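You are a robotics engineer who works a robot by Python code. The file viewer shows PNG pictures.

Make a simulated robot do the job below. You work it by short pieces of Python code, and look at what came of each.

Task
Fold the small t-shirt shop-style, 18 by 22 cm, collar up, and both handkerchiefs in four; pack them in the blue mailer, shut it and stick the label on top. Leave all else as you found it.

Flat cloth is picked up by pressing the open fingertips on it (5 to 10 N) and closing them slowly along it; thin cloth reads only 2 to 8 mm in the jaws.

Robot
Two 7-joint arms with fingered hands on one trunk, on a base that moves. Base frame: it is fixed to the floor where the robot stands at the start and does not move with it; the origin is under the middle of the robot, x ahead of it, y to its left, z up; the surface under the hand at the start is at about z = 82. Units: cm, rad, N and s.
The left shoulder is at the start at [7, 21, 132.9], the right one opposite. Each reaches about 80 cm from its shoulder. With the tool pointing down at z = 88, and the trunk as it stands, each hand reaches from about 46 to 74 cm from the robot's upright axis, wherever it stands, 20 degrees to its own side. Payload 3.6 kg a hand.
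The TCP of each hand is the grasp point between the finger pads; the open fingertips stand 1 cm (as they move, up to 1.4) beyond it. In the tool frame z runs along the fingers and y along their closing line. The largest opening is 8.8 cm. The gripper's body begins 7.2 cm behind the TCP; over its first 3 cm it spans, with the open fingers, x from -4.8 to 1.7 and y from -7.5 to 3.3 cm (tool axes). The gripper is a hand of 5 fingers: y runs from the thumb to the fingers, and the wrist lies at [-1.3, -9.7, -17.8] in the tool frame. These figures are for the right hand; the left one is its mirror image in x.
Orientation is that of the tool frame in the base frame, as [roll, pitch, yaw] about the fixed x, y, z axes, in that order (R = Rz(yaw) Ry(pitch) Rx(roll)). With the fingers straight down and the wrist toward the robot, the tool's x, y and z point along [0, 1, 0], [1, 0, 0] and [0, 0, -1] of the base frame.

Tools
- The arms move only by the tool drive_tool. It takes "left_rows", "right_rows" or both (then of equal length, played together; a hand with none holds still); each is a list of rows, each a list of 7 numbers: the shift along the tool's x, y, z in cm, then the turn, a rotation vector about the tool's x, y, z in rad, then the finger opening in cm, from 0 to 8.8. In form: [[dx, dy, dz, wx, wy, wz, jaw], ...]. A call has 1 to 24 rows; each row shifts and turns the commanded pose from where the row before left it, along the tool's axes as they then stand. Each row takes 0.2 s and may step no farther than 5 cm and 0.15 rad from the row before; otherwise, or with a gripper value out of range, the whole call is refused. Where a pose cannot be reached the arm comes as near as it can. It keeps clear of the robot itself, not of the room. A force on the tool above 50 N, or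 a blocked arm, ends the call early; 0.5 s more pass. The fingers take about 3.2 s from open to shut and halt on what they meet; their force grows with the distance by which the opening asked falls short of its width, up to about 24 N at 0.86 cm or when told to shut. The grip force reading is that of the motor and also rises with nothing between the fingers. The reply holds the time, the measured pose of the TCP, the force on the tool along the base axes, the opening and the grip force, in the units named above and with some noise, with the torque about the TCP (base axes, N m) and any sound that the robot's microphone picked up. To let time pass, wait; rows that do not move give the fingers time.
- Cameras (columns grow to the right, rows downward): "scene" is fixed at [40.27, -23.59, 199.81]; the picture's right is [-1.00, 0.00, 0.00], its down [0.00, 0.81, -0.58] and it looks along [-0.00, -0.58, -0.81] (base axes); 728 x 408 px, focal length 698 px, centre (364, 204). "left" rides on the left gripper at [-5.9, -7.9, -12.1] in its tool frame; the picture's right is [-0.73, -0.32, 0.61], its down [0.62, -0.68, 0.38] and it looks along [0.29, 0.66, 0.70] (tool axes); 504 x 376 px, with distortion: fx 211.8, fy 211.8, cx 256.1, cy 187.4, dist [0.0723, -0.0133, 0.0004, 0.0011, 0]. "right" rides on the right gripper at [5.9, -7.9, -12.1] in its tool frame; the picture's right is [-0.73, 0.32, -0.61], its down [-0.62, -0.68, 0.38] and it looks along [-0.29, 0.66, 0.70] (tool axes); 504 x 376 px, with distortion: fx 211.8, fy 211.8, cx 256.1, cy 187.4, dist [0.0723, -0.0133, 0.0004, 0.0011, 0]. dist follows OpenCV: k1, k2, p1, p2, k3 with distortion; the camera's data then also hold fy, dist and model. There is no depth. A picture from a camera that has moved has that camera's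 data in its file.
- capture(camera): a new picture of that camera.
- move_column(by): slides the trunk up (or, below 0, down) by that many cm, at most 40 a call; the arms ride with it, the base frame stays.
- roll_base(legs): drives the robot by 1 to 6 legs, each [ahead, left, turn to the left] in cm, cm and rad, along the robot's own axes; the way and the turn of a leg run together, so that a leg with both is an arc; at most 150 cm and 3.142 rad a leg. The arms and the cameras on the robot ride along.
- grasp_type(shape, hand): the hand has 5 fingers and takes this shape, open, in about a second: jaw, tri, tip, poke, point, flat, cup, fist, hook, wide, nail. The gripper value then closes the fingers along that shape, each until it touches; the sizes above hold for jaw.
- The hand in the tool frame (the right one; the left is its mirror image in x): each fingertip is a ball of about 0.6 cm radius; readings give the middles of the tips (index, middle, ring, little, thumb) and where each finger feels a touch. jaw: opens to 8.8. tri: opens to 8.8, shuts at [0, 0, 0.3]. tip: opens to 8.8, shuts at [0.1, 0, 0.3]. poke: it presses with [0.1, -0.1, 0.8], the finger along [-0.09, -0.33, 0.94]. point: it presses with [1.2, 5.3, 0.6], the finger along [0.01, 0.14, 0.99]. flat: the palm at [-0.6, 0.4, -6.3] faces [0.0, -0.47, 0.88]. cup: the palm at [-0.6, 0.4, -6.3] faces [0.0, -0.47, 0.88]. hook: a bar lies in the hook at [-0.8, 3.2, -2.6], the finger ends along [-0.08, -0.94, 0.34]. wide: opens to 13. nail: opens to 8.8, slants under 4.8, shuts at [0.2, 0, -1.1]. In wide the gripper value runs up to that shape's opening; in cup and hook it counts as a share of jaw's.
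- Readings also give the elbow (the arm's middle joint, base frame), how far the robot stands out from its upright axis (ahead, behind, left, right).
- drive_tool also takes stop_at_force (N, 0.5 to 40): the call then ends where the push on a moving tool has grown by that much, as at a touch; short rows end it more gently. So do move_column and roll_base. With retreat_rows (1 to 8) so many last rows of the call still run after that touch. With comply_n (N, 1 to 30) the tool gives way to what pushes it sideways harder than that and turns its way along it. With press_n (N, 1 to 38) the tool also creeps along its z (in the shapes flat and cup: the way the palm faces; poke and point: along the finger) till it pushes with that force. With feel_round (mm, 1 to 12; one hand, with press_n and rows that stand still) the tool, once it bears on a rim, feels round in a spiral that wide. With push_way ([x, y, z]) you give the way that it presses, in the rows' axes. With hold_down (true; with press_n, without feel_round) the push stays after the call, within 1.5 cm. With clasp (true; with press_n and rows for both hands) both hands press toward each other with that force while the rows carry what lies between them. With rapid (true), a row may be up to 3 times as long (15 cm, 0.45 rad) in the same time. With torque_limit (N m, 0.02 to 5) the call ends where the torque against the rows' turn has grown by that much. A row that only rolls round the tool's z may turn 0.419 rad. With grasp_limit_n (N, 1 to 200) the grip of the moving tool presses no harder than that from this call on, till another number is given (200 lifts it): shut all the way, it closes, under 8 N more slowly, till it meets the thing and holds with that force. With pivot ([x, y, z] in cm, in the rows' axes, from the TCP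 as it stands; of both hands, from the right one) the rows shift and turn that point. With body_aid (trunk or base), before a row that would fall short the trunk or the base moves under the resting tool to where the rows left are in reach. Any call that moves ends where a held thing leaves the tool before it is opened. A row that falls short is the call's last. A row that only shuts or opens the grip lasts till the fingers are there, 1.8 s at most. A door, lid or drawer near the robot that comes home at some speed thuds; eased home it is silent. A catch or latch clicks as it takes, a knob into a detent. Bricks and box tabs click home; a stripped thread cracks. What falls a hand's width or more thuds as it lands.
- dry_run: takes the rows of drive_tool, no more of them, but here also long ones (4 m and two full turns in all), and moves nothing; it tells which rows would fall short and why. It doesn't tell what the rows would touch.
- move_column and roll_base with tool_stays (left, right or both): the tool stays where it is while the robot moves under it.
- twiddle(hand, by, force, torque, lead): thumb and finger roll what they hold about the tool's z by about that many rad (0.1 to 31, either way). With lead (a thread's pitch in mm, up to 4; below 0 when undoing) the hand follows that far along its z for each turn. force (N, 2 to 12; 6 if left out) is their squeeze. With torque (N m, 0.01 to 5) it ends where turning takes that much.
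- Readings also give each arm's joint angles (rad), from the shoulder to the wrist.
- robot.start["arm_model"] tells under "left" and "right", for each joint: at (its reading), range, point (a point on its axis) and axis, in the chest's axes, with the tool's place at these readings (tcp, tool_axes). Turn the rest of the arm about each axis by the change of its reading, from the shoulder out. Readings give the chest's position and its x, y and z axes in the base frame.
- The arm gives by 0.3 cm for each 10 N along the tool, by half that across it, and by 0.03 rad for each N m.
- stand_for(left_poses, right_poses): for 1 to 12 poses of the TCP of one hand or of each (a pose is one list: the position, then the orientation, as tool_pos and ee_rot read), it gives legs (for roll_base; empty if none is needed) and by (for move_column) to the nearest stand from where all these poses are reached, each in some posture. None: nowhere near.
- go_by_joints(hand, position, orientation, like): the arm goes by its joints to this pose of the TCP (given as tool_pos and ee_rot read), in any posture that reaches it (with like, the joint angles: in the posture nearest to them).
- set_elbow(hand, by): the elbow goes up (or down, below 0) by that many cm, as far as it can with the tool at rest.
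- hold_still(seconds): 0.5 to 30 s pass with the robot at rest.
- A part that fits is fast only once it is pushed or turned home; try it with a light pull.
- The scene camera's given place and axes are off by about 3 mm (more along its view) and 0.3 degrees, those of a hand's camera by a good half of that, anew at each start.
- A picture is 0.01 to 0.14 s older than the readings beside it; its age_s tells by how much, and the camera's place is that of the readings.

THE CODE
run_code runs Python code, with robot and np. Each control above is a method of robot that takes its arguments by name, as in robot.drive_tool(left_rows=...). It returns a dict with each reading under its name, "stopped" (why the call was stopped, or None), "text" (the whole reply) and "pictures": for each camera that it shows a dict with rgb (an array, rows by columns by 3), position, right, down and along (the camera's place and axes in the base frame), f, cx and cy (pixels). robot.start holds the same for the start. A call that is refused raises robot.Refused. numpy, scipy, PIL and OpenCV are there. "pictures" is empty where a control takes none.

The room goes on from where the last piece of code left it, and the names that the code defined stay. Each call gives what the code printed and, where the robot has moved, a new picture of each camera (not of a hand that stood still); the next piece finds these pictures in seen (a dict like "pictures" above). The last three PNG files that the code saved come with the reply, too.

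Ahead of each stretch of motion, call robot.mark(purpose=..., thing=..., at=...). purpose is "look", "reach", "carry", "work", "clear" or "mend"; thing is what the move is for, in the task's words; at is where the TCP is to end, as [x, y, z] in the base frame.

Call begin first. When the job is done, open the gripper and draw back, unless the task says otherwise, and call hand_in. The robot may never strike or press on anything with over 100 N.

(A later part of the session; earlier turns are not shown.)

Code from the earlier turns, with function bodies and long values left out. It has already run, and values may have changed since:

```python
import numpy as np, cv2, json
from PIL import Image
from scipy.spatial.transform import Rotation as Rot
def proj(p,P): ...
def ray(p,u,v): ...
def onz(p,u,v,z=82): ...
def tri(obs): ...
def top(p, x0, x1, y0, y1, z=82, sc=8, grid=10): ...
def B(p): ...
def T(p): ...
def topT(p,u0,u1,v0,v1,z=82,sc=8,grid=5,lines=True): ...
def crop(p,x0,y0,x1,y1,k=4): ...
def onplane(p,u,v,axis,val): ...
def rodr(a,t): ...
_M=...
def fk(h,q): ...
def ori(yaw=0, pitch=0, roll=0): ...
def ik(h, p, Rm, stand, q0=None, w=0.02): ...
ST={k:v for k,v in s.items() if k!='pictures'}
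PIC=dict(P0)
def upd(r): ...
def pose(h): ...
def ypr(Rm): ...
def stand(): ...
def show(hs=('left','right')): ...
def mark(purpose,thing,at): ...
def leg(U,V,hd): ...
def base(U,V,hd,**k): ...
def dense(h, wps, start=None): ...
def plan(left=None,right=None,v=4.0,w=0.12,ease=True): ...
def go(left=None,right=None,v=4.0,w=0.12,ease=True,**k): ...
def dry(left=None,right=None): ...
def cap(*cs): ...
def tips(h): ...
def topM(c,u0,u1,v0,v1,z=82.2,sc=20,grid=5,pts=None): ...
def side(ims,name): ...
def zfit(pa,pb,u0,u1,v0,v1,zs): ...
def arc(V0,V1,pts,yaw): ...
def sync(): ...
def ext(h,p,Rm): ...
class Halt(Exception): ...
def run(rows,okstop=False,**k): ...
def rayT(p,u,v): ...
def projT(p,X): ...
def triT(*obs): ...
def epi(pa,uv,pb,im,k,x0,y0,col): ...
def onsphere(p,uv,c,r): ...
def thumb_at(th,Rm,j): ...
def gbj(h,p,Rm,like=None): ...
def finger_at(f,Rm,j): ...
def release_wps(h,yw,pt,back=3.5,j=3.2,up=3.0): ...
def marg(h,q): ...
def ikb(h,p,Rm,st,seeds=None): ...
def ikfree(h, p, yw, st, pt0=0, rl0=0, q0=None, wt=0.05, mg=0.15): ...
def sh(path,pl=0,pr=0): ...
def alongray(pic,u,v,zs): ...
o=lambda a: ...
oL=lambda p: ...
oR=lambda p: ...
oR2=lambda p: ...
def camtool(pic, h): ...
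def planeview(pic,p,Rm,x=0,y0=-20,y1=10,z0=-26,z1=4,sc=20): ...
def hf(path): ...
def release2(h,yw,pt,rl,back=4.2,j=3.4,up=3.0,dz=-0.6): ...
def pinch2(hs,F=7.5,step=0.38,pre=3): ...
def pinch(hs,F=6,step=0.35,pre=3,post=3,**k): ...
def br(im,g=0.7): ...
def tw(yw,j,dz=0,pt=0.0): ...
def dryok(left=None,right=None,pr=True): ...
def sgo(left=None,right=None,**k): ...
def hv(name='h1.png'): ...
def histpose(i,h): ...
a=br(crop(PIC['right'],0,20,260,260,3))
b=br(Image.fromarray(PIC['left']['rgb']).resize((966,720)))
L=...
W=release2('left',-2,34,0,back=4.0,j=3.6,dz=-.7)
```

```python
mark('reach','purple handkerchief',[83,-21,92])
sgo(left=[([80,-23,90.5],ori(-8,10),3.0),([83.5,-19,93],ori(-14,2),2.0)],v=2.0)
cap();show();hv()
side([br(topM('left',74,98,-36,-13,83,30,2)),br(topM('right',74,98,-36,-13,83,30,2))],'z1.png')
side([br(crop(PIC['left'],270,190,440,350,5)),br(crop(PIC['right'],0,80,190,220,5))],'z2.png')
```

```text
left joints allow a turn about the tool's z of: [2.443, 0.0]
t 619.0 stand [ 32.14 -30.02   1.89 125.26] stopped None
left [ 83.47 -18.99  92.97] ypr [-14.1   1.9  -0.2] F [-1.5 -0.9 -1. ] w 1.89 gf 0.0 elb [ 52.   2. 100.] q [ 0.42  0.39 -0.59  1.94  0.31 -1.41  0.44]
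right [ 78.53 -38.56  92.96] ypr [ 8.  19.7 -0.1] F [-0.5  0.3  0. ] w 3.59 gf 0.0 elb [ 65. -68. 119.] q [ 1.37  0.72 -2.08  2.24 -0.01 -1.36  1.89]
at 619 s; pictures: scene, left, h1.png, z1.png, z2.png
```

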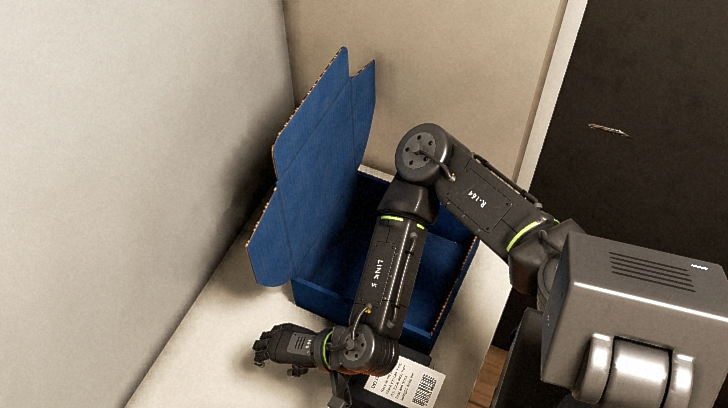

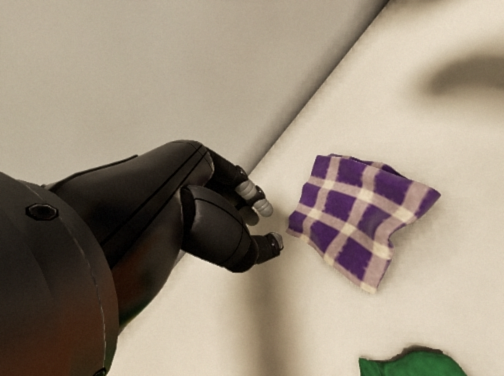

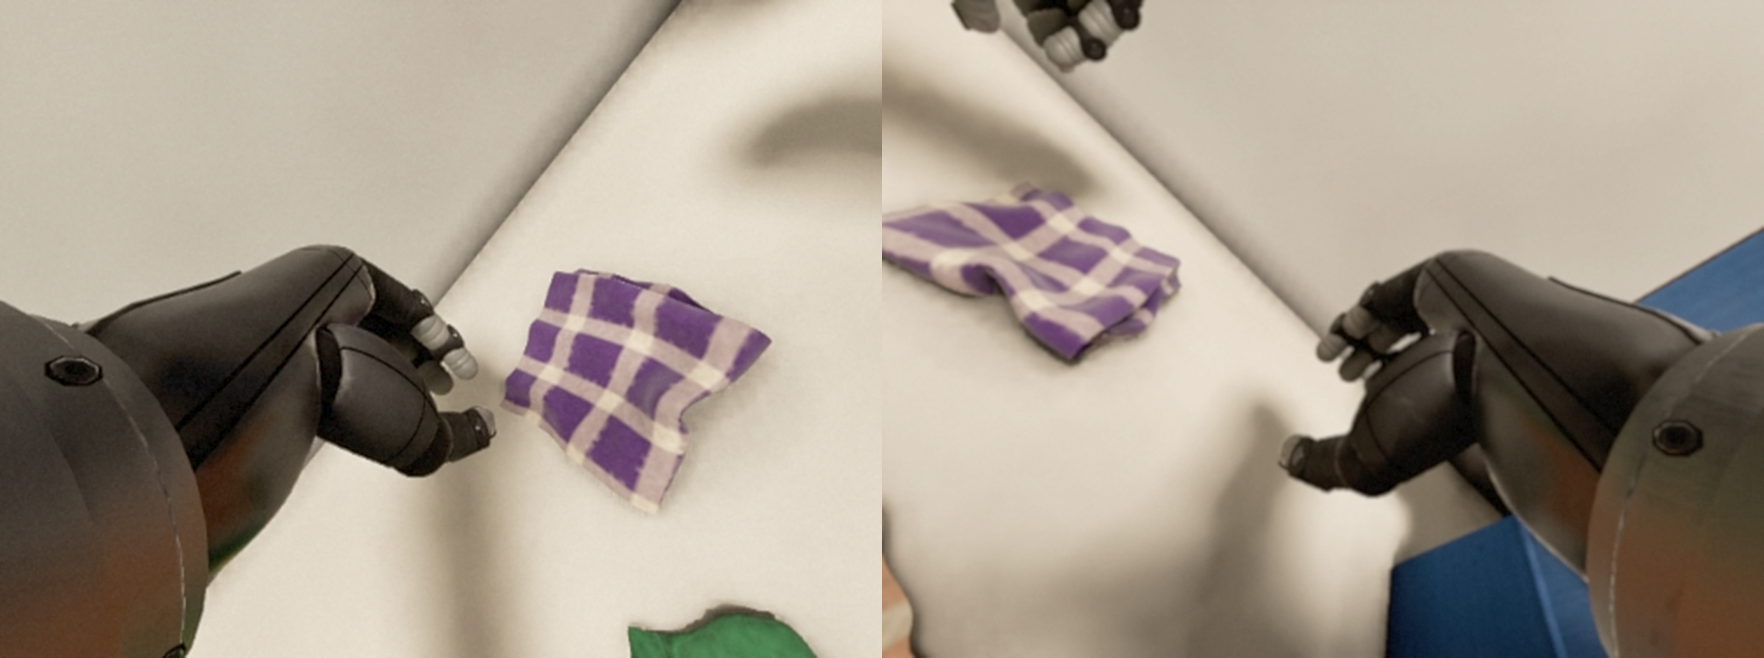

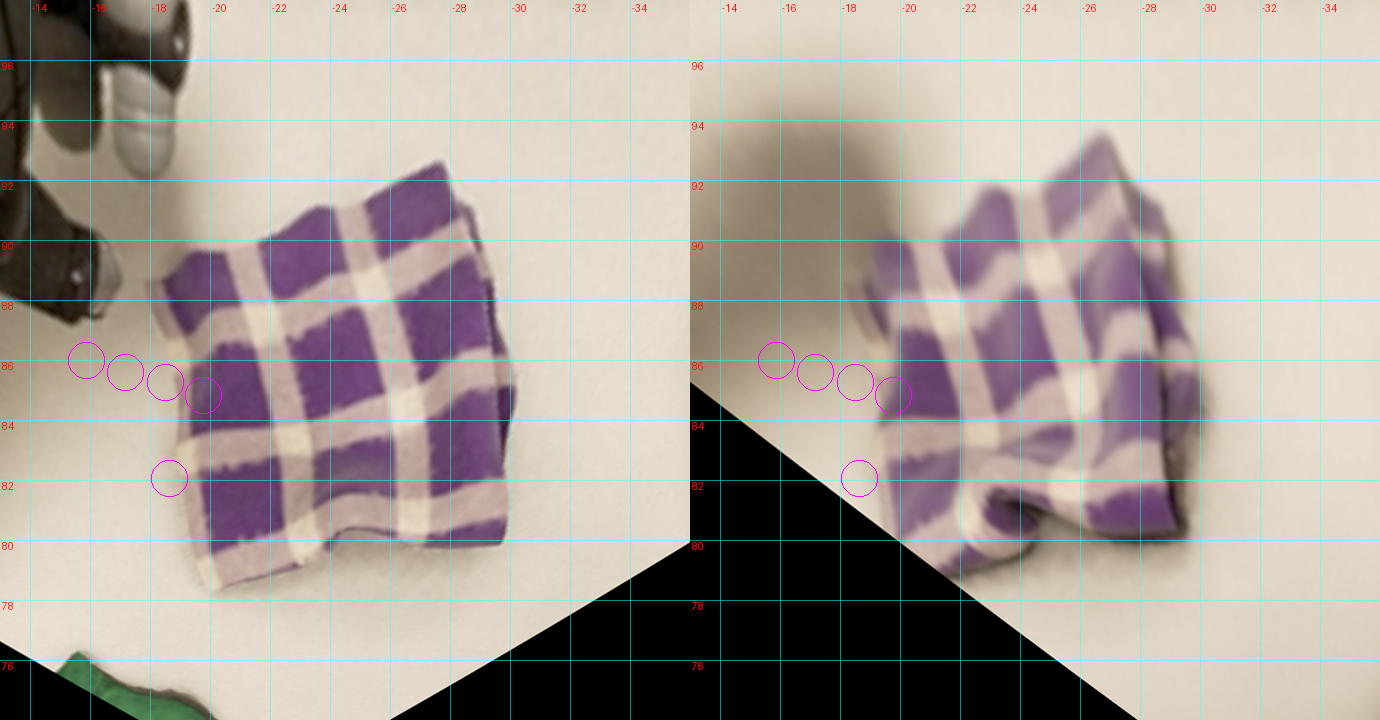

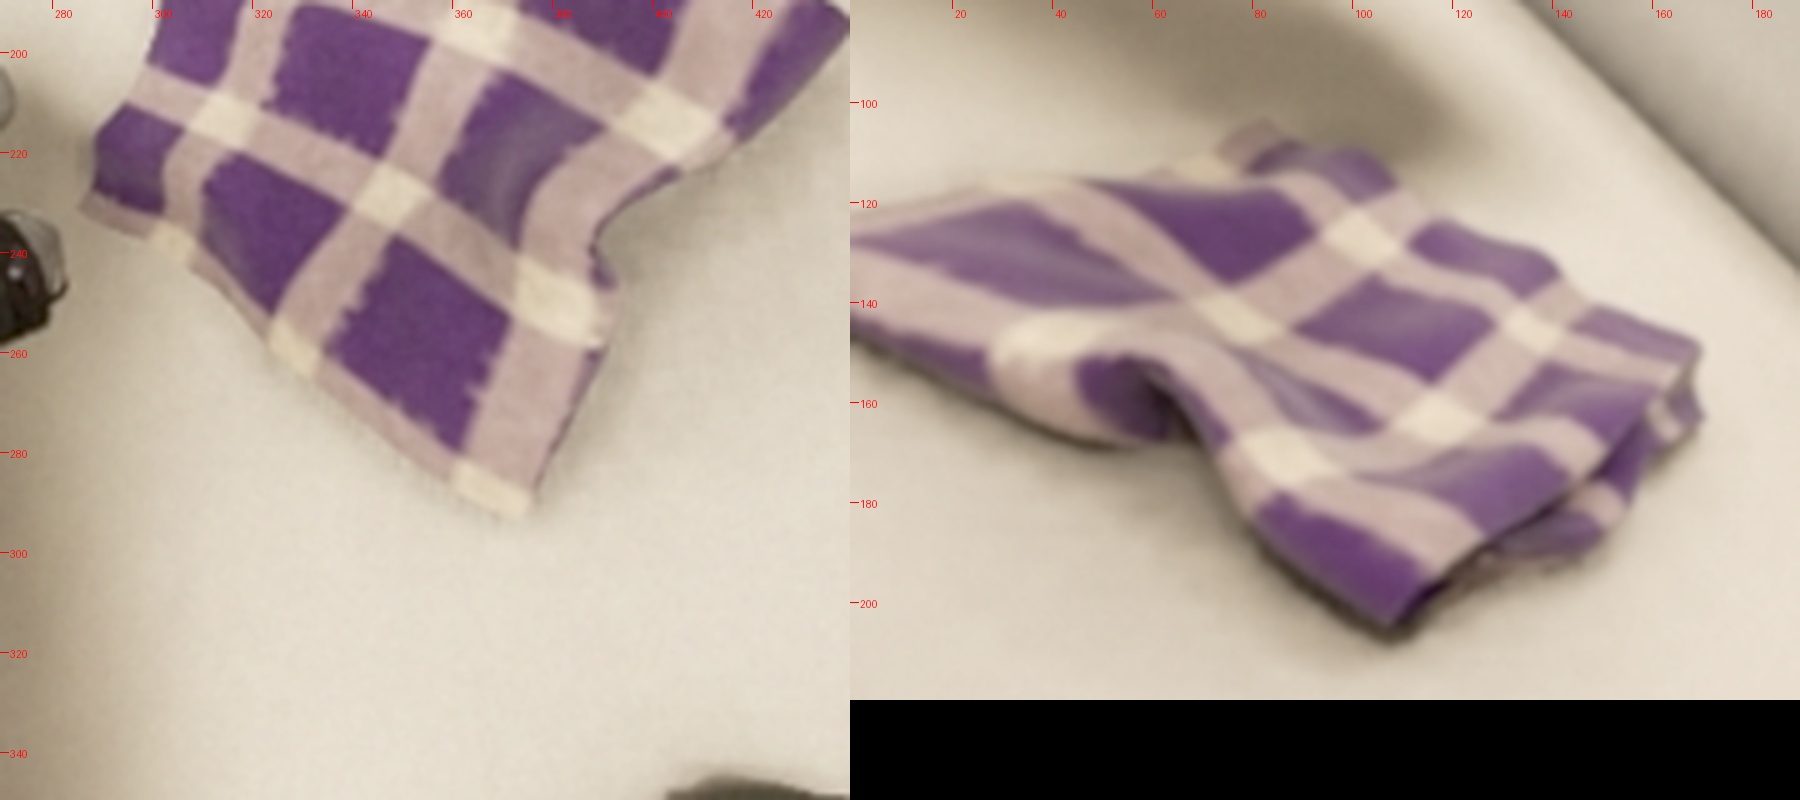

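```python
print(_M['right']['rg'].round(2).tolist());print(_M['left']['rg'].round(2).tolist())
def chk(st,poses,q0s=None):
    out=[]
    for h in poses:
        q=np.array(ST[h+'_joint angles']) if q0s is None else np.array(q0s[h])
        for p,Rm in poses[h]:
            q,e,pts=ik(h,p,Rm,st,q)
            mg=np.minimum(q-_M[h]['rg'][:,0],_M[h]['rg'][:,1]-q)
            print(h[0],np.round(p,0),'e',round(e,2),'q',q.round(2),'mg',mg.min().round(2),int(mg.argmin())+1,'elb',pts[3].round(0),'wr',pts[5].round(0))
pk={'left':[([55.3,-5.2,83.5],ori(-13,0,-4)),([62,-10,104],ori(-13,20,-4)),([64,-24,115],ori(-13,35,-4))],
    'right':[([55.3,-17.3,83.5],ori(13,0,4)),([62,-22,104],ori(13,20,4)),([64,-36,115],ori(13,35,4))]}
for st in[(14,-20,0,125.3),(14,-20,0,133)]:
    print(st);chk(st,pk)
bx={'left':[([70,-62,115],ori(-13,35,-4)),([80.5,-62,103],ori(-13,24,-4)),([71,-62,93],ori(-13,15,-4)),([62.5,-62,85],ori(-13,0,-4))],
    'right':[([70,-74,115],ori(13,35,4)),([80.5,-74,103],ori(13,24,4)),([71,-74,93],ori(13,15,4)),([62.5,-74,85],ori(13,0,4))]}
for st in[(22,-54,0,125.3),(22,-54,0,133),(22,-52,-12,133)]:
    print(st);chk(st,bx)
print(ST.get('stands_out'),[k for k in ST if not k.startswith(('left','right'))])
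```

```text
[[-1.15, 2.97], [-0.4, 2.57], [-2.57, 2.57], [0.03, 2.51], [-2.86, 2.86], [-1.41, 1.41], [-3.0, 3.0]]
[[-1.15, 2.97], [-0.4, 2.57], [-2.57, 2.57], [0.03, 2.51], [-2.86, 2.86], [-1.41, 1.41], [-3.0, 3.0]]
(14, -20, 0, 125.3)
l [55. -5. 84.] e 0.0 q [-0.09  0.45 -0.39  2.09  0.24 -1.17  0.36] mg 0.24 6 elb [21. 14. 97.] wr [ 46.  -1. 101.]
l [ 62 -10 104] e 0.0 q [ 0.42  0.58 -0.6   2.34  0.26 -1.39  0.71] mg 0.02 6 elb [ 34.  17. 102.] wr [ 48.  -4. 117.]
l [ 64 -24 115] e 0.01 q [ 0.32 -0.38 -0.52  2.21 -0.37 -1.39  0.08] mg 0.02 6 elb [ 32. -11.  99.] wr [ 47. -18. 124.]
r [ 55. -17.  84.] e 0.0 q [ 0.   -0.01 -0.63  1.88 -0.2  -1.27  0.42] mg 0.14 6 elb [ 23. -39.  95.] wr [ 46. -22. 101.]
r [ 62 -22 104] e 0.45 q [ 0.07 -0.38 -0.31  2.26 -0.23 -1.39 -0.14] mg 0.02 6 elb [ 26. -29.  97.] wr [ 48. -28. 117.]
r [ 64 -36 115] e 0.0 q [ 0.39  0.55 -0.18  2.44  0.44 -1.34  0.45] mg 0.08 6 elb [ 33. -56. 102.] wr [ 47. -43. 124.]
(14, -20, 0, 133)
l [55. -5. 84.] e 0.0 q [-0.13  0.38 -0.39  1.84  0.19 -0.93  0.29] mg 0.48 6 elb [ 20.  11. 104.] wr [ 46.  -1. 101.]
l [ 62 -10 104] e 0.0 q [ 0.1   0.37 -0.43  2.23  0.1  -1.18  0.42] mg 0.24 6 elb [ 26.  11. 104.] wr [ 48.  -4. 117.]
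l [ 64 -24 115] e 0.0 q [ 0.33  0.01 -0.71  2.16 -0.32 -1.26  0.5 ] mg 0.15 6 elb [ 33.  -1. 105.] wr [ 47. -18. 124.]
r [ 55. -17.  84.] e 0.0 q [-0.02 -0.01 -0.61  1.64 -0.23 -1.01  0.46] mg 0.39 2 elb [ 23. -39. 102.] wr [ 46. -22. 101.]
r [ 62 -22 104] e 0.0 q [ 0.12  0.11 -0.54  2.14 -0.12 -1.23  0.38] mg 0.19 6 elb [ 27. -43. 103.] wr [ 48. -28. 117.]
r [ 64 -36 115] e 0.0 q [ 0.11  0.42 -0.14  2.38  0.33 -1.11  0.28] mg 0.13 4 elb [ 27. -53. 105.] wr [ 47. -43. 124.]
(22, -54, 0, 125.3)
l [ 70 -62 115] e 0.19 q [ 0.31 -0.38 -0.67  2.17 -0.48 -1.39  0.2 ] mg 0.02 2 elb [ 39. -46. 100.] wr [ 53. -55. 124.]
l [ 80. -62. 103.] e 0.0 q [ 0.69  0.02 -0.83  1.67 -0.07 -1.23  0.72] mg 0.18 6 elb [ 50. -34. 103.] wr [ 65. -56. 115.]
l [ 71 -62  93] e 0.0 q [ 0.31 -0.03 -0.8   1.81 -0.25 -1.26  0.63] mg 0.15 6 elb [ 40. -36.  97.] wr [ 58. -56. 108.]
l [ 62. -62.  85.] e 0.0 q [ 0.12 -0.05 -0.81  1.81 -0.26 -1.35  0.61] mg 0.06 6 elb [ 34. -37.  95.] wr [ 54. -57. 103.]
r [ 70 -74 115] e 0.0 q [ 0.25  0.64  0.    2.49  0.59 -1.28  0.41] mg 0.03 4 elb [ 38. -93. 102.] wr [ 53. -81. 124.]
r [ 80. -74. 103.] e 0.0 q [ 0.36  0.46 -0.17  1.95  0.52 -1.12  0.16] mg 0.3 6 elb [ 41. -88. 100.] wr [ 65. -80. 115.]
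r [ 71 -74  93] e 0.0 q [-0.    0.45 -0.12  2.12  0.44 -1.1   0.15] mg 0.32 6 elb [ 32. -88.  98.] wr [ 58. -80. 108.]
r [ 62. -74.  85.] e 0.0 q [-0.19  0.46 -0.16  2.14  0.39 -1.18  0.18] mg 0.23 6 elb [ 26. -88.  98.] wr [ 54. -79. 103.]
(22, -54, 0, 133)
l [ 70 -62 115] e 0.0 q [ 0.27 -0.12 -0.79  2.12 -0.46 -1.27  0.49] mg 0.15 6 elb [ 39. -39. 104.] wr [ 53. -56. 124.]
l [ 80. -62. 103.] e 0.0 q [ 0.54 -0.   -0.81  1.55 -0.2  -1.02  0.72] mg 0.39 6 elb [ 46. -35. 108.] wr [ 65. -56. 115.]
l [ 71 -62  93] e 0.0 q [ 0.24 -0.01 -0.81  1.63 -0.32 -1.02  0.71] mg 0.39 2 elb [ 38. -35. 104.] wr [ 58. -56. 108.]
l [ 62. -62.  85.] e 0.0 q [ 0.09 -0.03 -0.82  1.58 -0.29 -1.11  0.69] mg 0.31 6 elb [ 34. -36. 103.] wr [ 54. -57. 103.]
r [ 70 -74 115] e 0.0 q [-0.01  0.49  0.03  2.43  0.48 -1.06  0.22] mg 0.09 4 elb [ 32. -89. 106.] wr [ 53. -81. 124.]
r [ 80. -74. 103.] e 0.0 q [ 0.23  0.36 -0.14  1.83  0.48 -0.93  0.01] mg 0.49 6 elb [ 38. -85. 106.] wr [ 65. -80. 115.]
r [ 71 -74  93] e 0.0 q [-0.08  0.35 -0.11  1.92  0.42 -0.88 -0.  ] mg 0.54 6 elb [ 29. -85. 104.] wr [ 58. -80. 108.]
r [ 62. -74.  85.] e 0.0 q [-0.23  0.36 -0.16  1.91  0.35 -0.96  0.04] mg 0.45 6 elb [ 25. -85. 104.] wr [ 54. -79. 103.]
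(22, -52, -12, 133)
l [ 70 -62 115] e 0.0 q [ 0.17 -0.11 -0.64  2.23 -0.56 -1.29  0.45] mg 0.12 6 elb [ 39. -39. 104.] wr [ 53. -56. 124.]
l [ 80. -62. 103.] e 0.0 q [ 0.41  0.08 -0.62  1.71 -0.27 -1.1   0.7 ] mg 0.32 6 elb [ 48. -35. 106.] wr [ 65. -56. 115.]
l [ 71 -62  93] e 0.0 q [ 0.13  0.05 -0.65  1.75 -0.4  -1.07  0.74] mg 0.34 6 elb [ 39. -34. 103.] wr [ 58. -56. 108.]
l [ 62. -62.  85.] e 0.0 q [ 0.01  0.02 -0.69  1.68 -0.35 -1.14  0.76] mg 0.27 6 elb [ 35. -34. 102.] wr [ 54. -57. 103.]
r [ 70 -74 115] e 0.0 q [ 0.23  0.45 -0.23  2.26  0.53 -1.04  0.16] mg 0.25 4 elb [ 31. -88. 106.] wr [ 53. -81. 124.]
r [ 80. -74. 103.] e 0.0 q [ 0.43  0.26 -0.35  1.63  0.54 -0.89 -0.07] mg 0.53 6 elb [ 38. -84. 107.] wr [ 65. -80. 115.]
r [ 71 -74  93] e 0.0 q [ 0.13  0.29 -0.32  1.76  0.48 -0.89 -0.1 ] mg 0.53 6 elb [ 29. -83. 104.] wr [ 58. -80. 108.]
r [ 62. -74.  85.] e 0.0 q [-0.02  0.32 -0.34  1.77  0.4  -0.99 -0.06] mg 0.42 6 elb [ 25. -83. 104.] wr [ 54. -79. 103.]
None ['stopped', 'text', 'time', 'trunk travel left (down, up)', 'robot x, y, heading', 'stands out', 'chest position', 'chest axes', 'arm_model', 'stopped in row 8 (right hand)', 'stopped in row 11 (left hand)', 'stopped in row 4 (left hand)', 'cut short', 'stopped in row 14 (left hand)', 'stopped in row 6 (left hand)']
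at 619 s; pictures: none, as the robot has not moved
```

```python
mark('reach','small t-shirt',[55.5,-17.3,90])
upd(robot.move_column(by=10))
base(15,-21,0)
show()
q,e,pts=ik('right',[58,-23,96],ori(13,8,4),stand(),np.array([0,0,-.6,1.7,-.2,-1,.45]));print(q,e,pts[3])
gbj('right',[58,-23,96],ori(13,8,4),like=q)
show()
L=[([60,-6.5,96],ori(-13,3,-4),4.0),([56,-5.0,90.5],ori(-13,0,-4),4.4)]
Rw=[([57,-20,93.5],ori(13,3,4),4.0),([56,-17.4,90.5],ori(13,0,4),4.4)]
sgo(L,Rw,v=2.5)
cap();show();hv()
side([br(topM('left',48,80,-26,4,83.8,24,2)),br(topM('right',48,80,-26,4,83.8,24,2))],'z1.png')
```

```text
t 623.3 stand [ 14.87 -21.06   0.12 135.29] stopped None
left [ 66.67 -11.64 102.95] ypr [-16.    1.9  -0.2] F [-0.3 -0.7 -0.8] w 1.94 gf 0.1 elb [ 36.  10. 110.] q [ 0.42  0.39 -0.59  1.94  0.31 -1.41  0.44]
right [ 61.08 -30.98 102.92] ypr [ 6.1 19.6 -0.1] F [-0.4  0.   0. ] w 3.59 gf 0.1 elb [ 46. -60. 129.] q [ 1.36  0.72 -2.08  2.23 -0.01 -1.36  1.89]
[-0.05  0.09 -0.54  2.02 -0.14 -1.17  0.37] 0.001745407667143777 [ 22.93 -43.26 104.58]
t 625.8 stand [ 14.87 -21.06   0.12 135.3 ] stopped None
left [ 66.58 -11.53 102.97] ypr [-16.    1.9  -0.2] F [-1.4 -0.  -1.1] w 1.94 gf 0.0 elb [ 36.  10. 110.] q [ 0.42  0.39 -0.59  1.94  0.31 -1.41  0.44]
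right [ 57.99 -22.96  96.  ] ypr [13.2  8.1  4.3] F [-0.1  0.2  0.1] w 3.61 gf 0.0 elb [ 23. -44. 104.] q [-0.05  0.09 -0.55  2.03 -0.15 -1.17  0.37]
left joints allow a turn about the tool's z of: [4.014, -0.873]|right joints allow a turn about the tool's z of: [0.349, -3.665]
t 628.8 stand [ 14.87 -21.06   0.12 135.28] stopped None
left [56.04 -5.09 90.54] ypr [-13.    0.1  -4. ] F [-0.6 -0.7 -0.4] w 4.31 gf 0.0 elb [ 25.  18. 111.] q [ 0.02  0.7  -0.64  2.02  0.24 -0.99  0.65]
right [ 56.   -17.41  90.49] ypr [13.  -0.1  3.8] F [ 0.4 -0.2 -0.2] w 4.29 gf 0.0 elb [ 25. -41. 105.] q [ 0.04  0.04 -0.72  1.79 -0.21 -1.2   0.55]
at 629 s; pictures: scene, right, left, h1.png, z1.png
```

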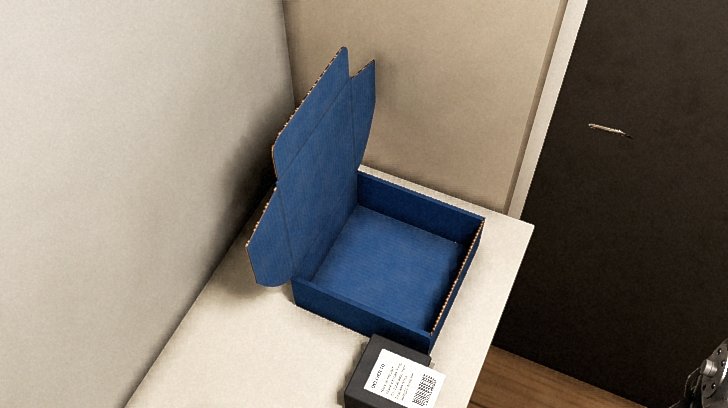

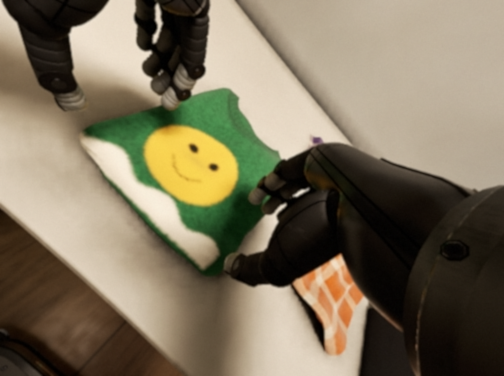

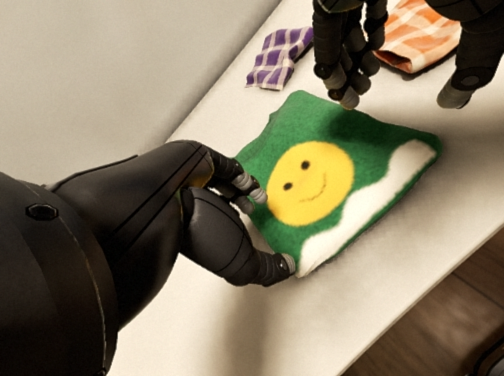

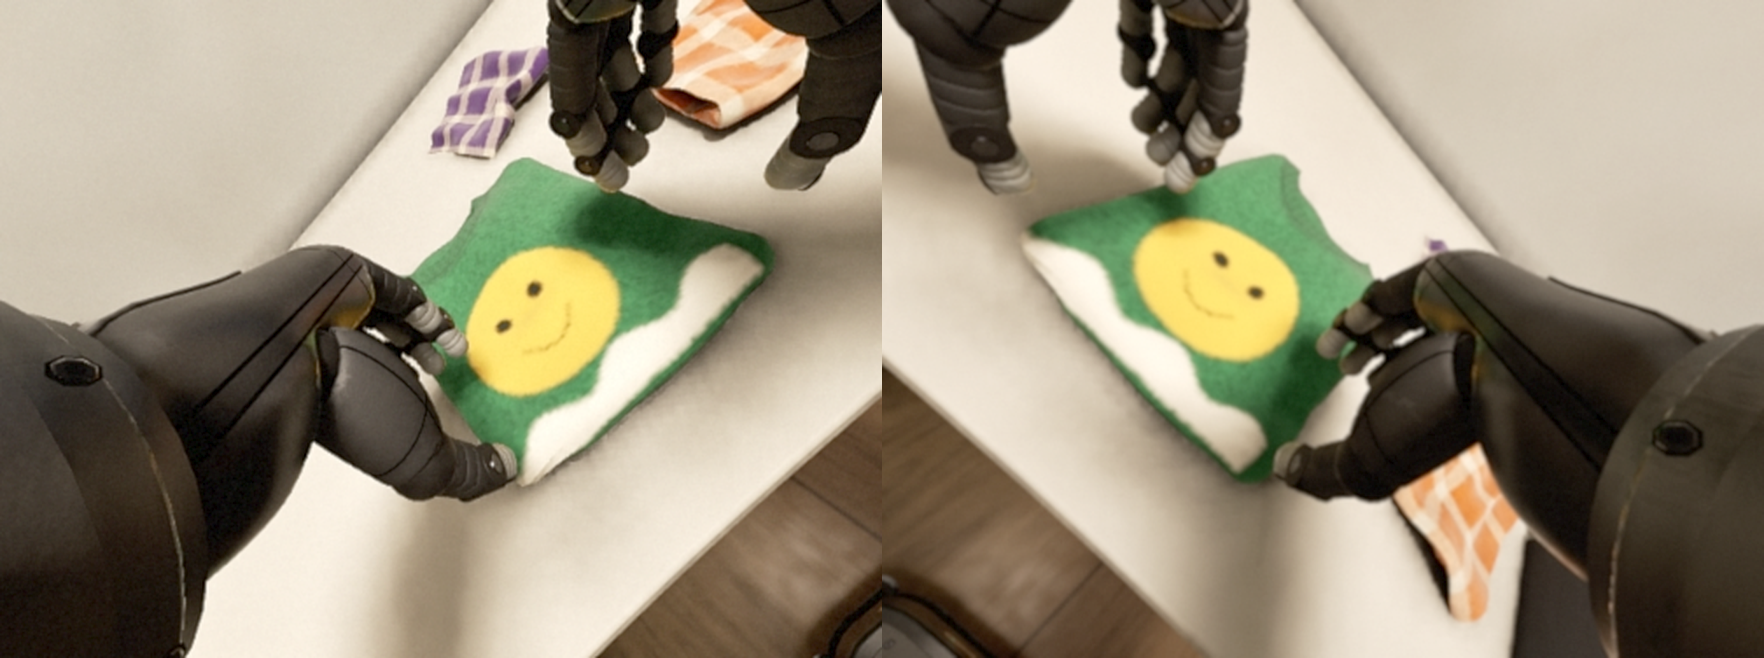

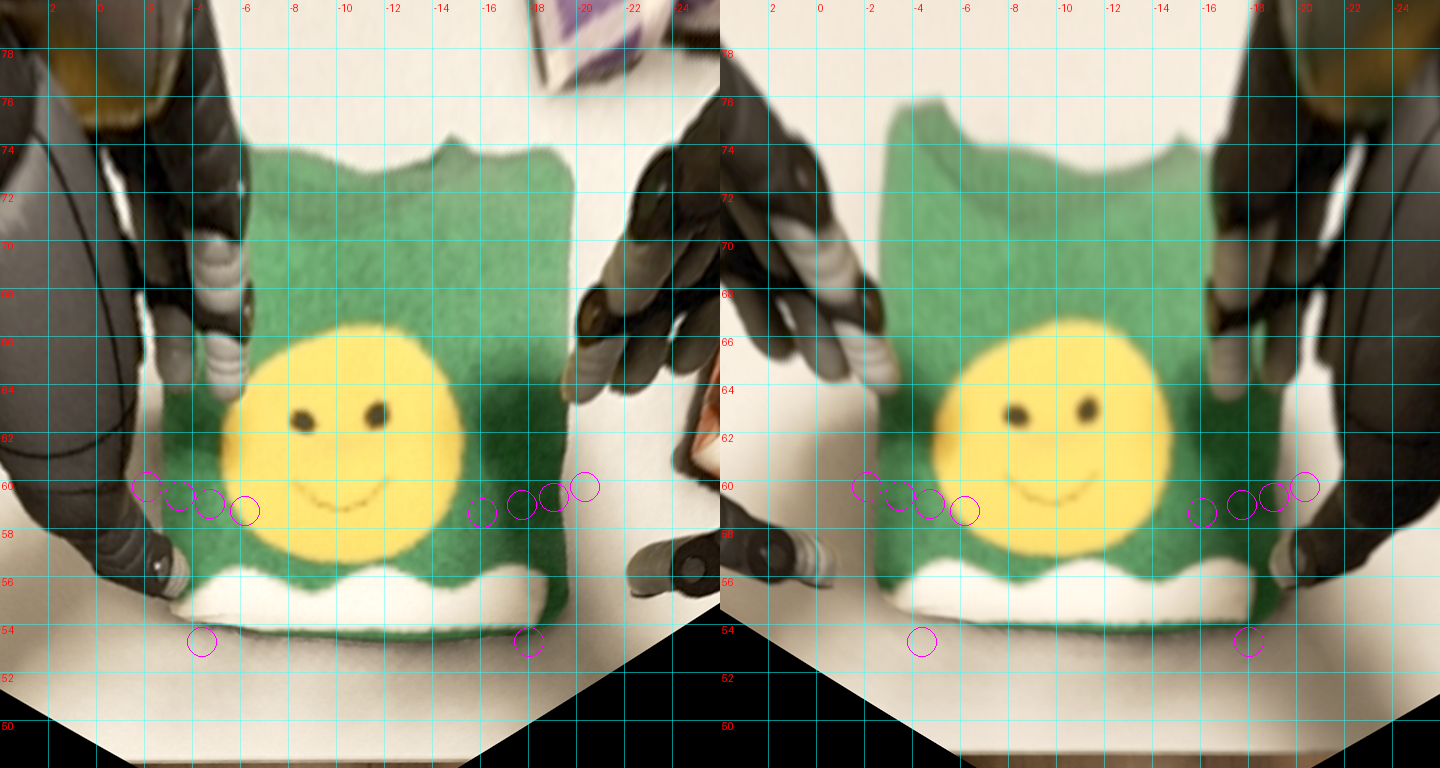

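```python
def nose_wps(fxy,yw,pt,rl,j0=3.4,jmin=1.0,zt=82.7,n=9):
    Rm=ori(yw,pt,rl);W=[]
    for j in np.linspace(j0,0,n+1):
        je=max(j,jmin);p=finger_at([fxy[0],fxy[1],0],Rm,je)
        p[2]=thumb_at(np.array([0,0,zt]),Rm,je)[2]
        W.append((p,Rm,float(j)))
    return W
def rows_of(h,W,post=0):
    P,Rs,J=dense(h,W)
    r=[[*map(float,Rs[i].T@(P[i+1]-P[i])),*map(float,Rot.from_matrix(Rs[i].T@Rs[i+1]).as_rotvec()),round(float(J[i+1]),2)] for i in range(len(W))]
    return r+[[0,0,0,0,0,0,r[-1][6]]]*post
NL=nose_wps((56.5,-5.3),-13,30,-4);NR=nose_wps((56.2,-17.1),13,30,4)
print(NL[0][0],NL[-1][0],NR[0][0],NR[-1][0])
mark('reach','small t-shirt',NR[-1][0])
L=[(NL[0][0]+[0,0,2.6],ori(-13,22,-4),3.4),NL[0]];Rw=[(NR[0][0]+[0,0,2.6],ori(13,22,4),3.4),NR[0]]
sgo(L,Rw,v=[1.6,.9])
cap();show();hv();print(tips('left').round(1),tips('right').round(1))
side([br(topM('scene',52,90,-86,-42,91.5,22,2,pts=[]))],'z1.png')
```

```text
[54.42 -4.8  84.04] [55.43 -5.03 83.44] [ 54.12 -17.6   84.04] [ 55.13 -17.37  83.44]
left joints allow a turn about the tool's z of: [4.538, -0.524]|right joints allow a turn about the tool's z of: [0.524, -2.094]
t 631.6 stand [ 14.87 -21.06   0.12 135.31] stopped None
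left [54.3  -4.77 84.14] ypr [-13.   29.9  -4.1] F [-1.1  0.   4.4] w 3.28 gf 0.1 elb [ 13.   9. 107.] q [-0.4   0.34 -0.28  1.7  -0.49 -0.06  0.78]
right [ 54.   -17.68  84.11] ypr [13.2 29.8  3.7] F [-0.5  0.3  1.8] w 3.39 gf 0.1 elb [ 19. -44. 105.] q [-0.17  0.12 -0.79  1.52 -1.23 -0.51  1.43]
[[56.3 -5.7 85.1]
 [56.5 -4.4 85. ]
 [57.  -3.  85.2]
 [56.8 -1.6 86. ]
 [52.5 -4.5 82.7]] [[ 55.9 -16.6  85. ]
 [ 56.4 -18.   85. ]
 [ 56.6 -19.5  85.1]
 [ 56.6 -20.8  86. ]
 [ 52.2 -18.1  82.8]]
at 632 s; pictures: scene, right, left, h1.png, z1.png
```

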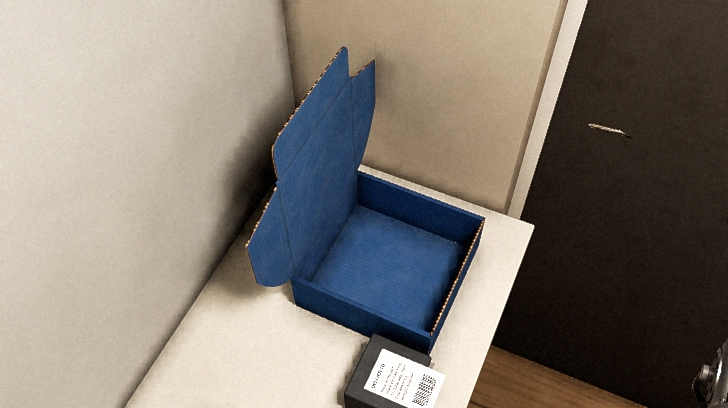

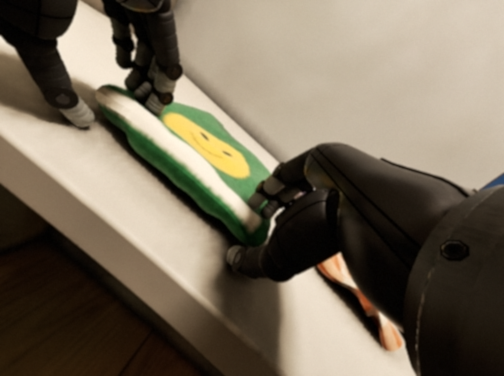

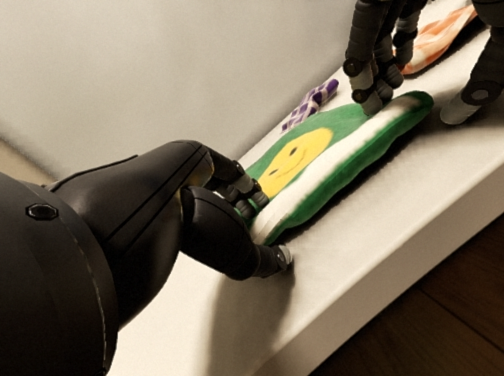

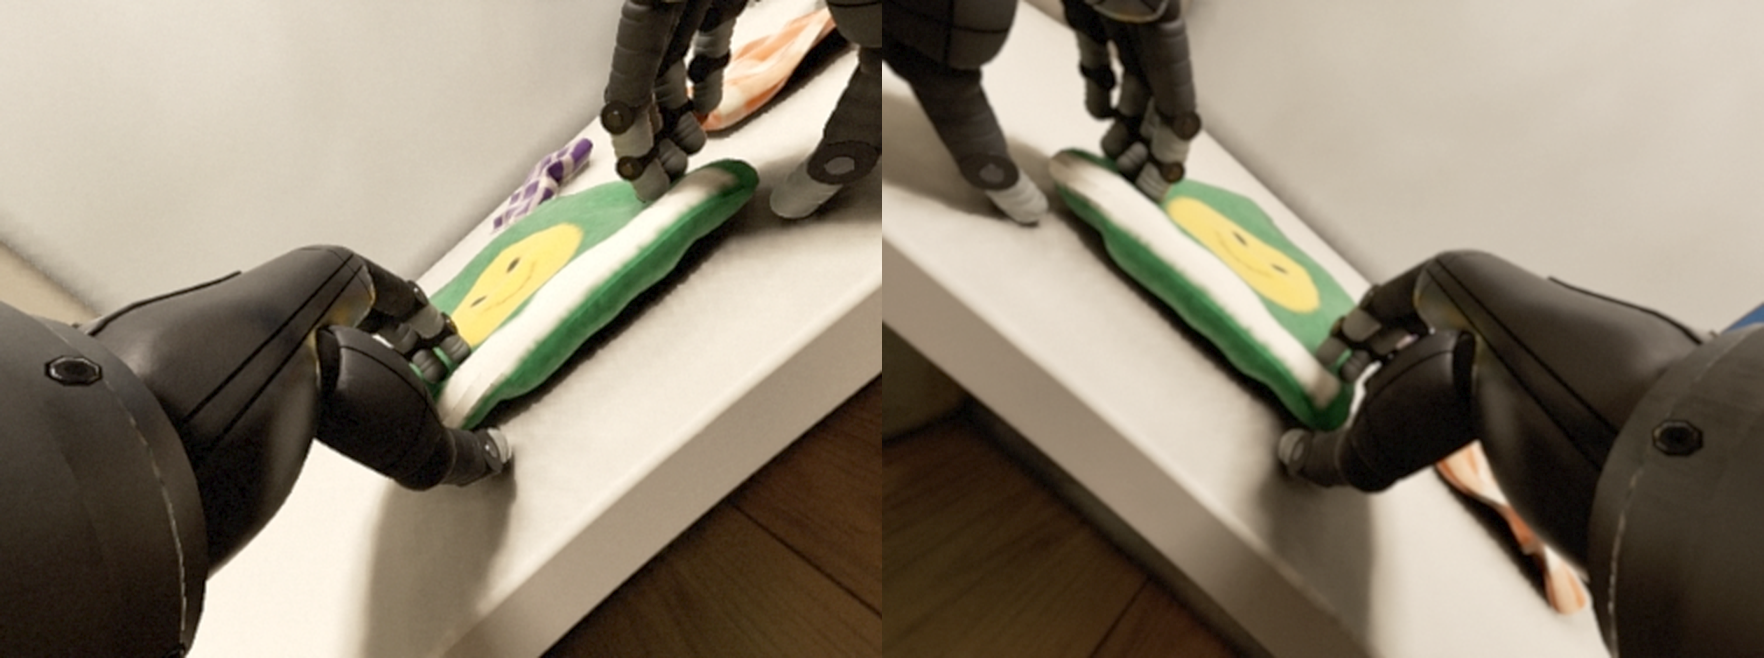

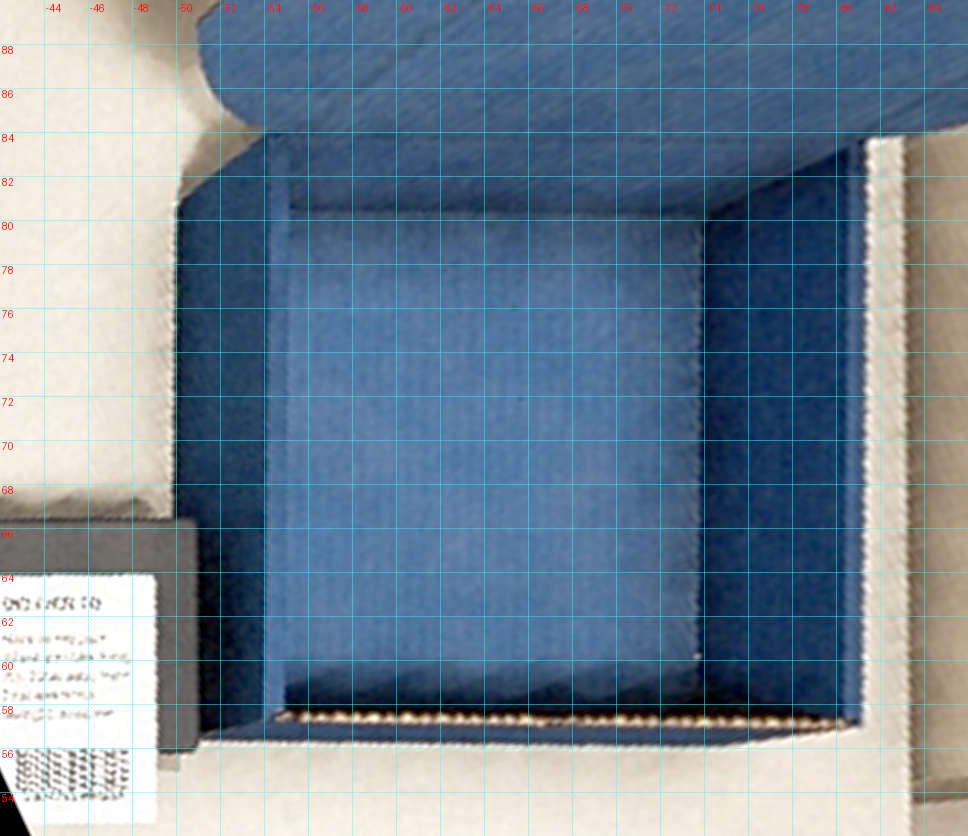

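```python
NL=nose_wps((56.6,-5.4),-13,30,-4,zt=82.83,n=10);NR=nose_wps((56.3,-17.05),13,30,4,zt=82.8,n=10)
run({'left_rows':rows_of('left',NL[1:],3),'right_rows':rows_of('right',NR[1:],3)},okstop=True,grasp_limit_n=22)
show()
mark('carry','small t-shirt',[62.6,-73.6,85])
pl,Rl=pose('left');pr,Rr=pose('right')
go([(pl+[0,0,1.2],Rl,0),(pl+[1,-.1,4.5],Rl,0)],[(pr+[0,0,1.2],Rr,0),(pr+[1,.1,4.5],Rr,0)],v=1.0,okstop=True)
cap();show();hv();print(ST['left_touch'],ST['right_touch'])
```

```text
left joints allow a turn about the tool's z of: [4.712, -0.524]|right joints allow a turn about the tool's z of: [0.524, -2.269]
t 635.1 stand [ 14.87 -21.06   0.12 135.3 ] stopped None
left [55.6  -5.15 83.46] ypr [-12.9  30.1  -4.1] F [-0.6 -0.2  1.5] w 1.1 gf 22.1 elb [ 14.   9. 107.] q [-0.35  0.33 -0.29  1.65 -0.49 -0.05  0.77]
right [ 55.26 -17.29  83.5 ] ypr [12.5 30.2  4.4] F [-2.   0.1  2.1] w 0.62 gf 22.3 elb [ 20. -43. 105.] q [-0.13  0.1  -0.78  1.46 -1.27 -0.49  1.49]
left joints allow a turn about the tool's z of: [4.538, -0.698]|right joints allow a turn about the tool's z of: [0.524, -2.094]
t 637.6 stand [ 14.87 -21.06   0.12 135.3 ] stopped None
left [56.62 -5.28 87.87] ypr [-13.   29.9  -4.1] F [ 0.3 -1.2 -1.7] w 1.06 gf 21.9 elb [ 15.  12. 108.] q [-0.34  0.44 -0.36  1.82 -0.41 -0.22  0.79]
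right [ 56.34 -17.14  87.93] ypr [12.4 30.1  4.4] F [-1.3 -0.1 -0.5] w 0.09 gf 21.6 elb [ 20. -44. 105.] q [-0.13  0.13 -0.79  1.64 -1.01 -0.57  1.22]
[None, None, None, None, [-0.43, -2.65, 0.92]] [None, None, None, None, [0.27, -2.64, 0.95]]
at 638 s; pictures: scene, right, left, h1.png
```

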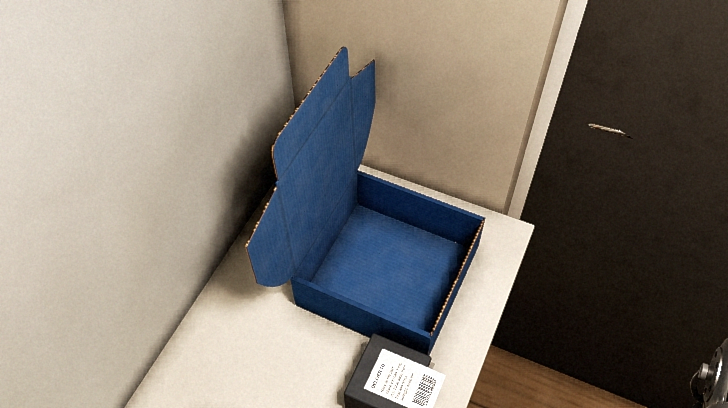

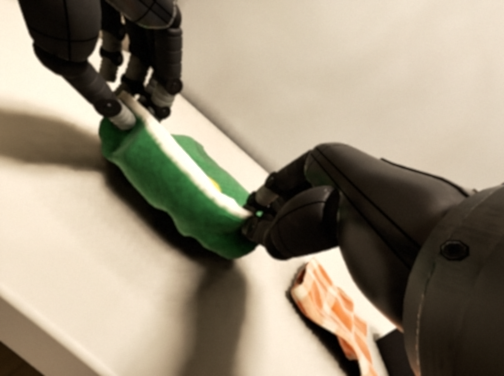

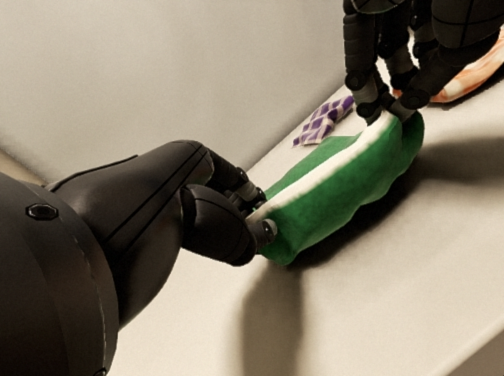

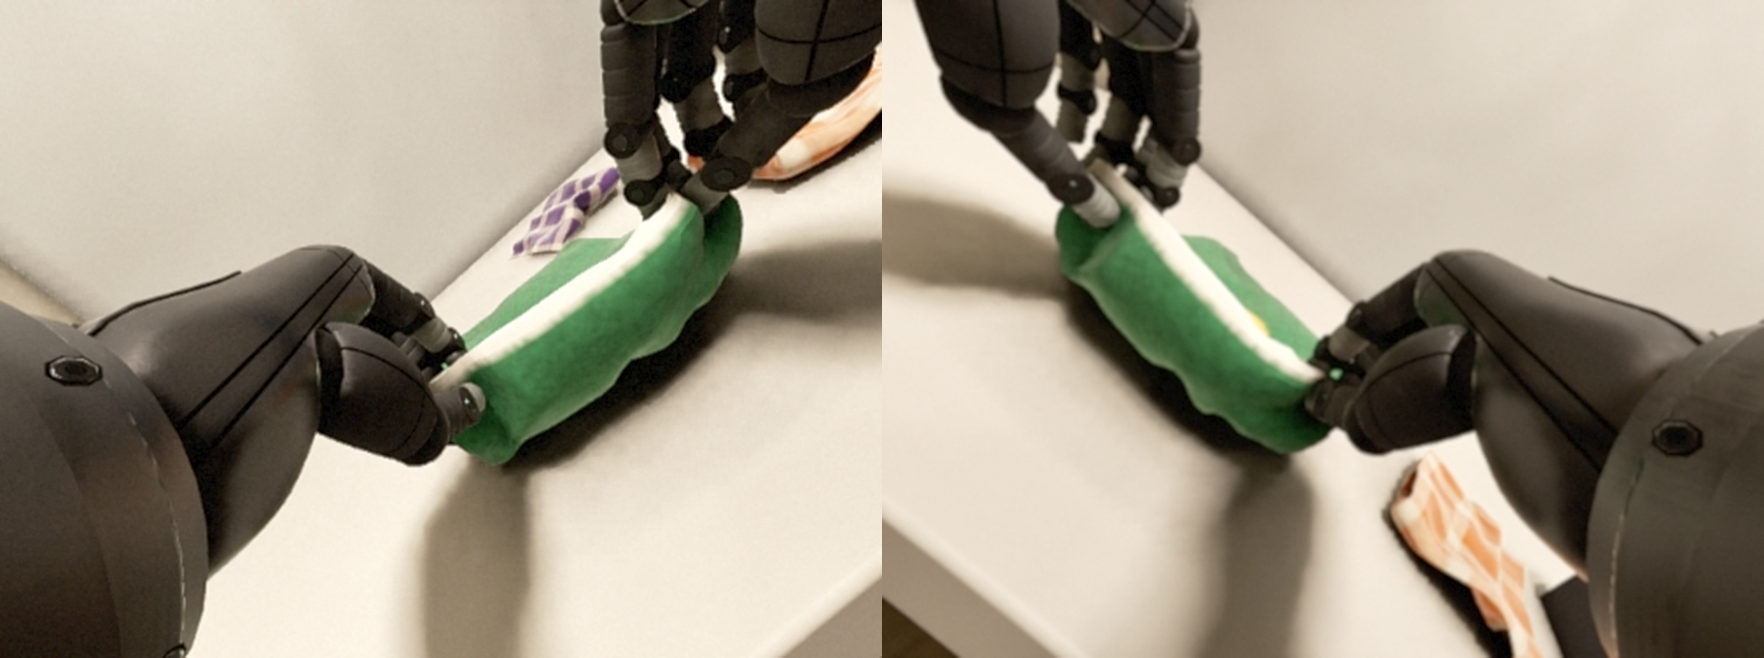

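```python
side([br(crop(PIC['left'],330,70,440,160,8),.55),br(crop(PIC['right'],205,170,305,270,8),.55)],'z1.png')
side([br(crop(PIC['right'],90,70,200,160,8),.55),br(crop(PIC['left'],215,170,315,270,8),.55)],'z2.png')
print(ST['right_fingertips'],ST['left_fingertips'])
```

```text
[[0.66, 0.91, 0.38], [-0.93, 0.89, 0.32], [-2.32, 0.09, 0.07], [-3.55, 0.19, -1.08], [-0.04, -0.03, -0.03]] [[-0.53, 1.32, 0.38], [0.9, 1.19, 0.35], [2.28, 0.99, 0.04], [3.66, 0.88, -0.99], [-0.11, -0.22, -0.1]]
at 638 s; pictures: z1.png, z2.png
```

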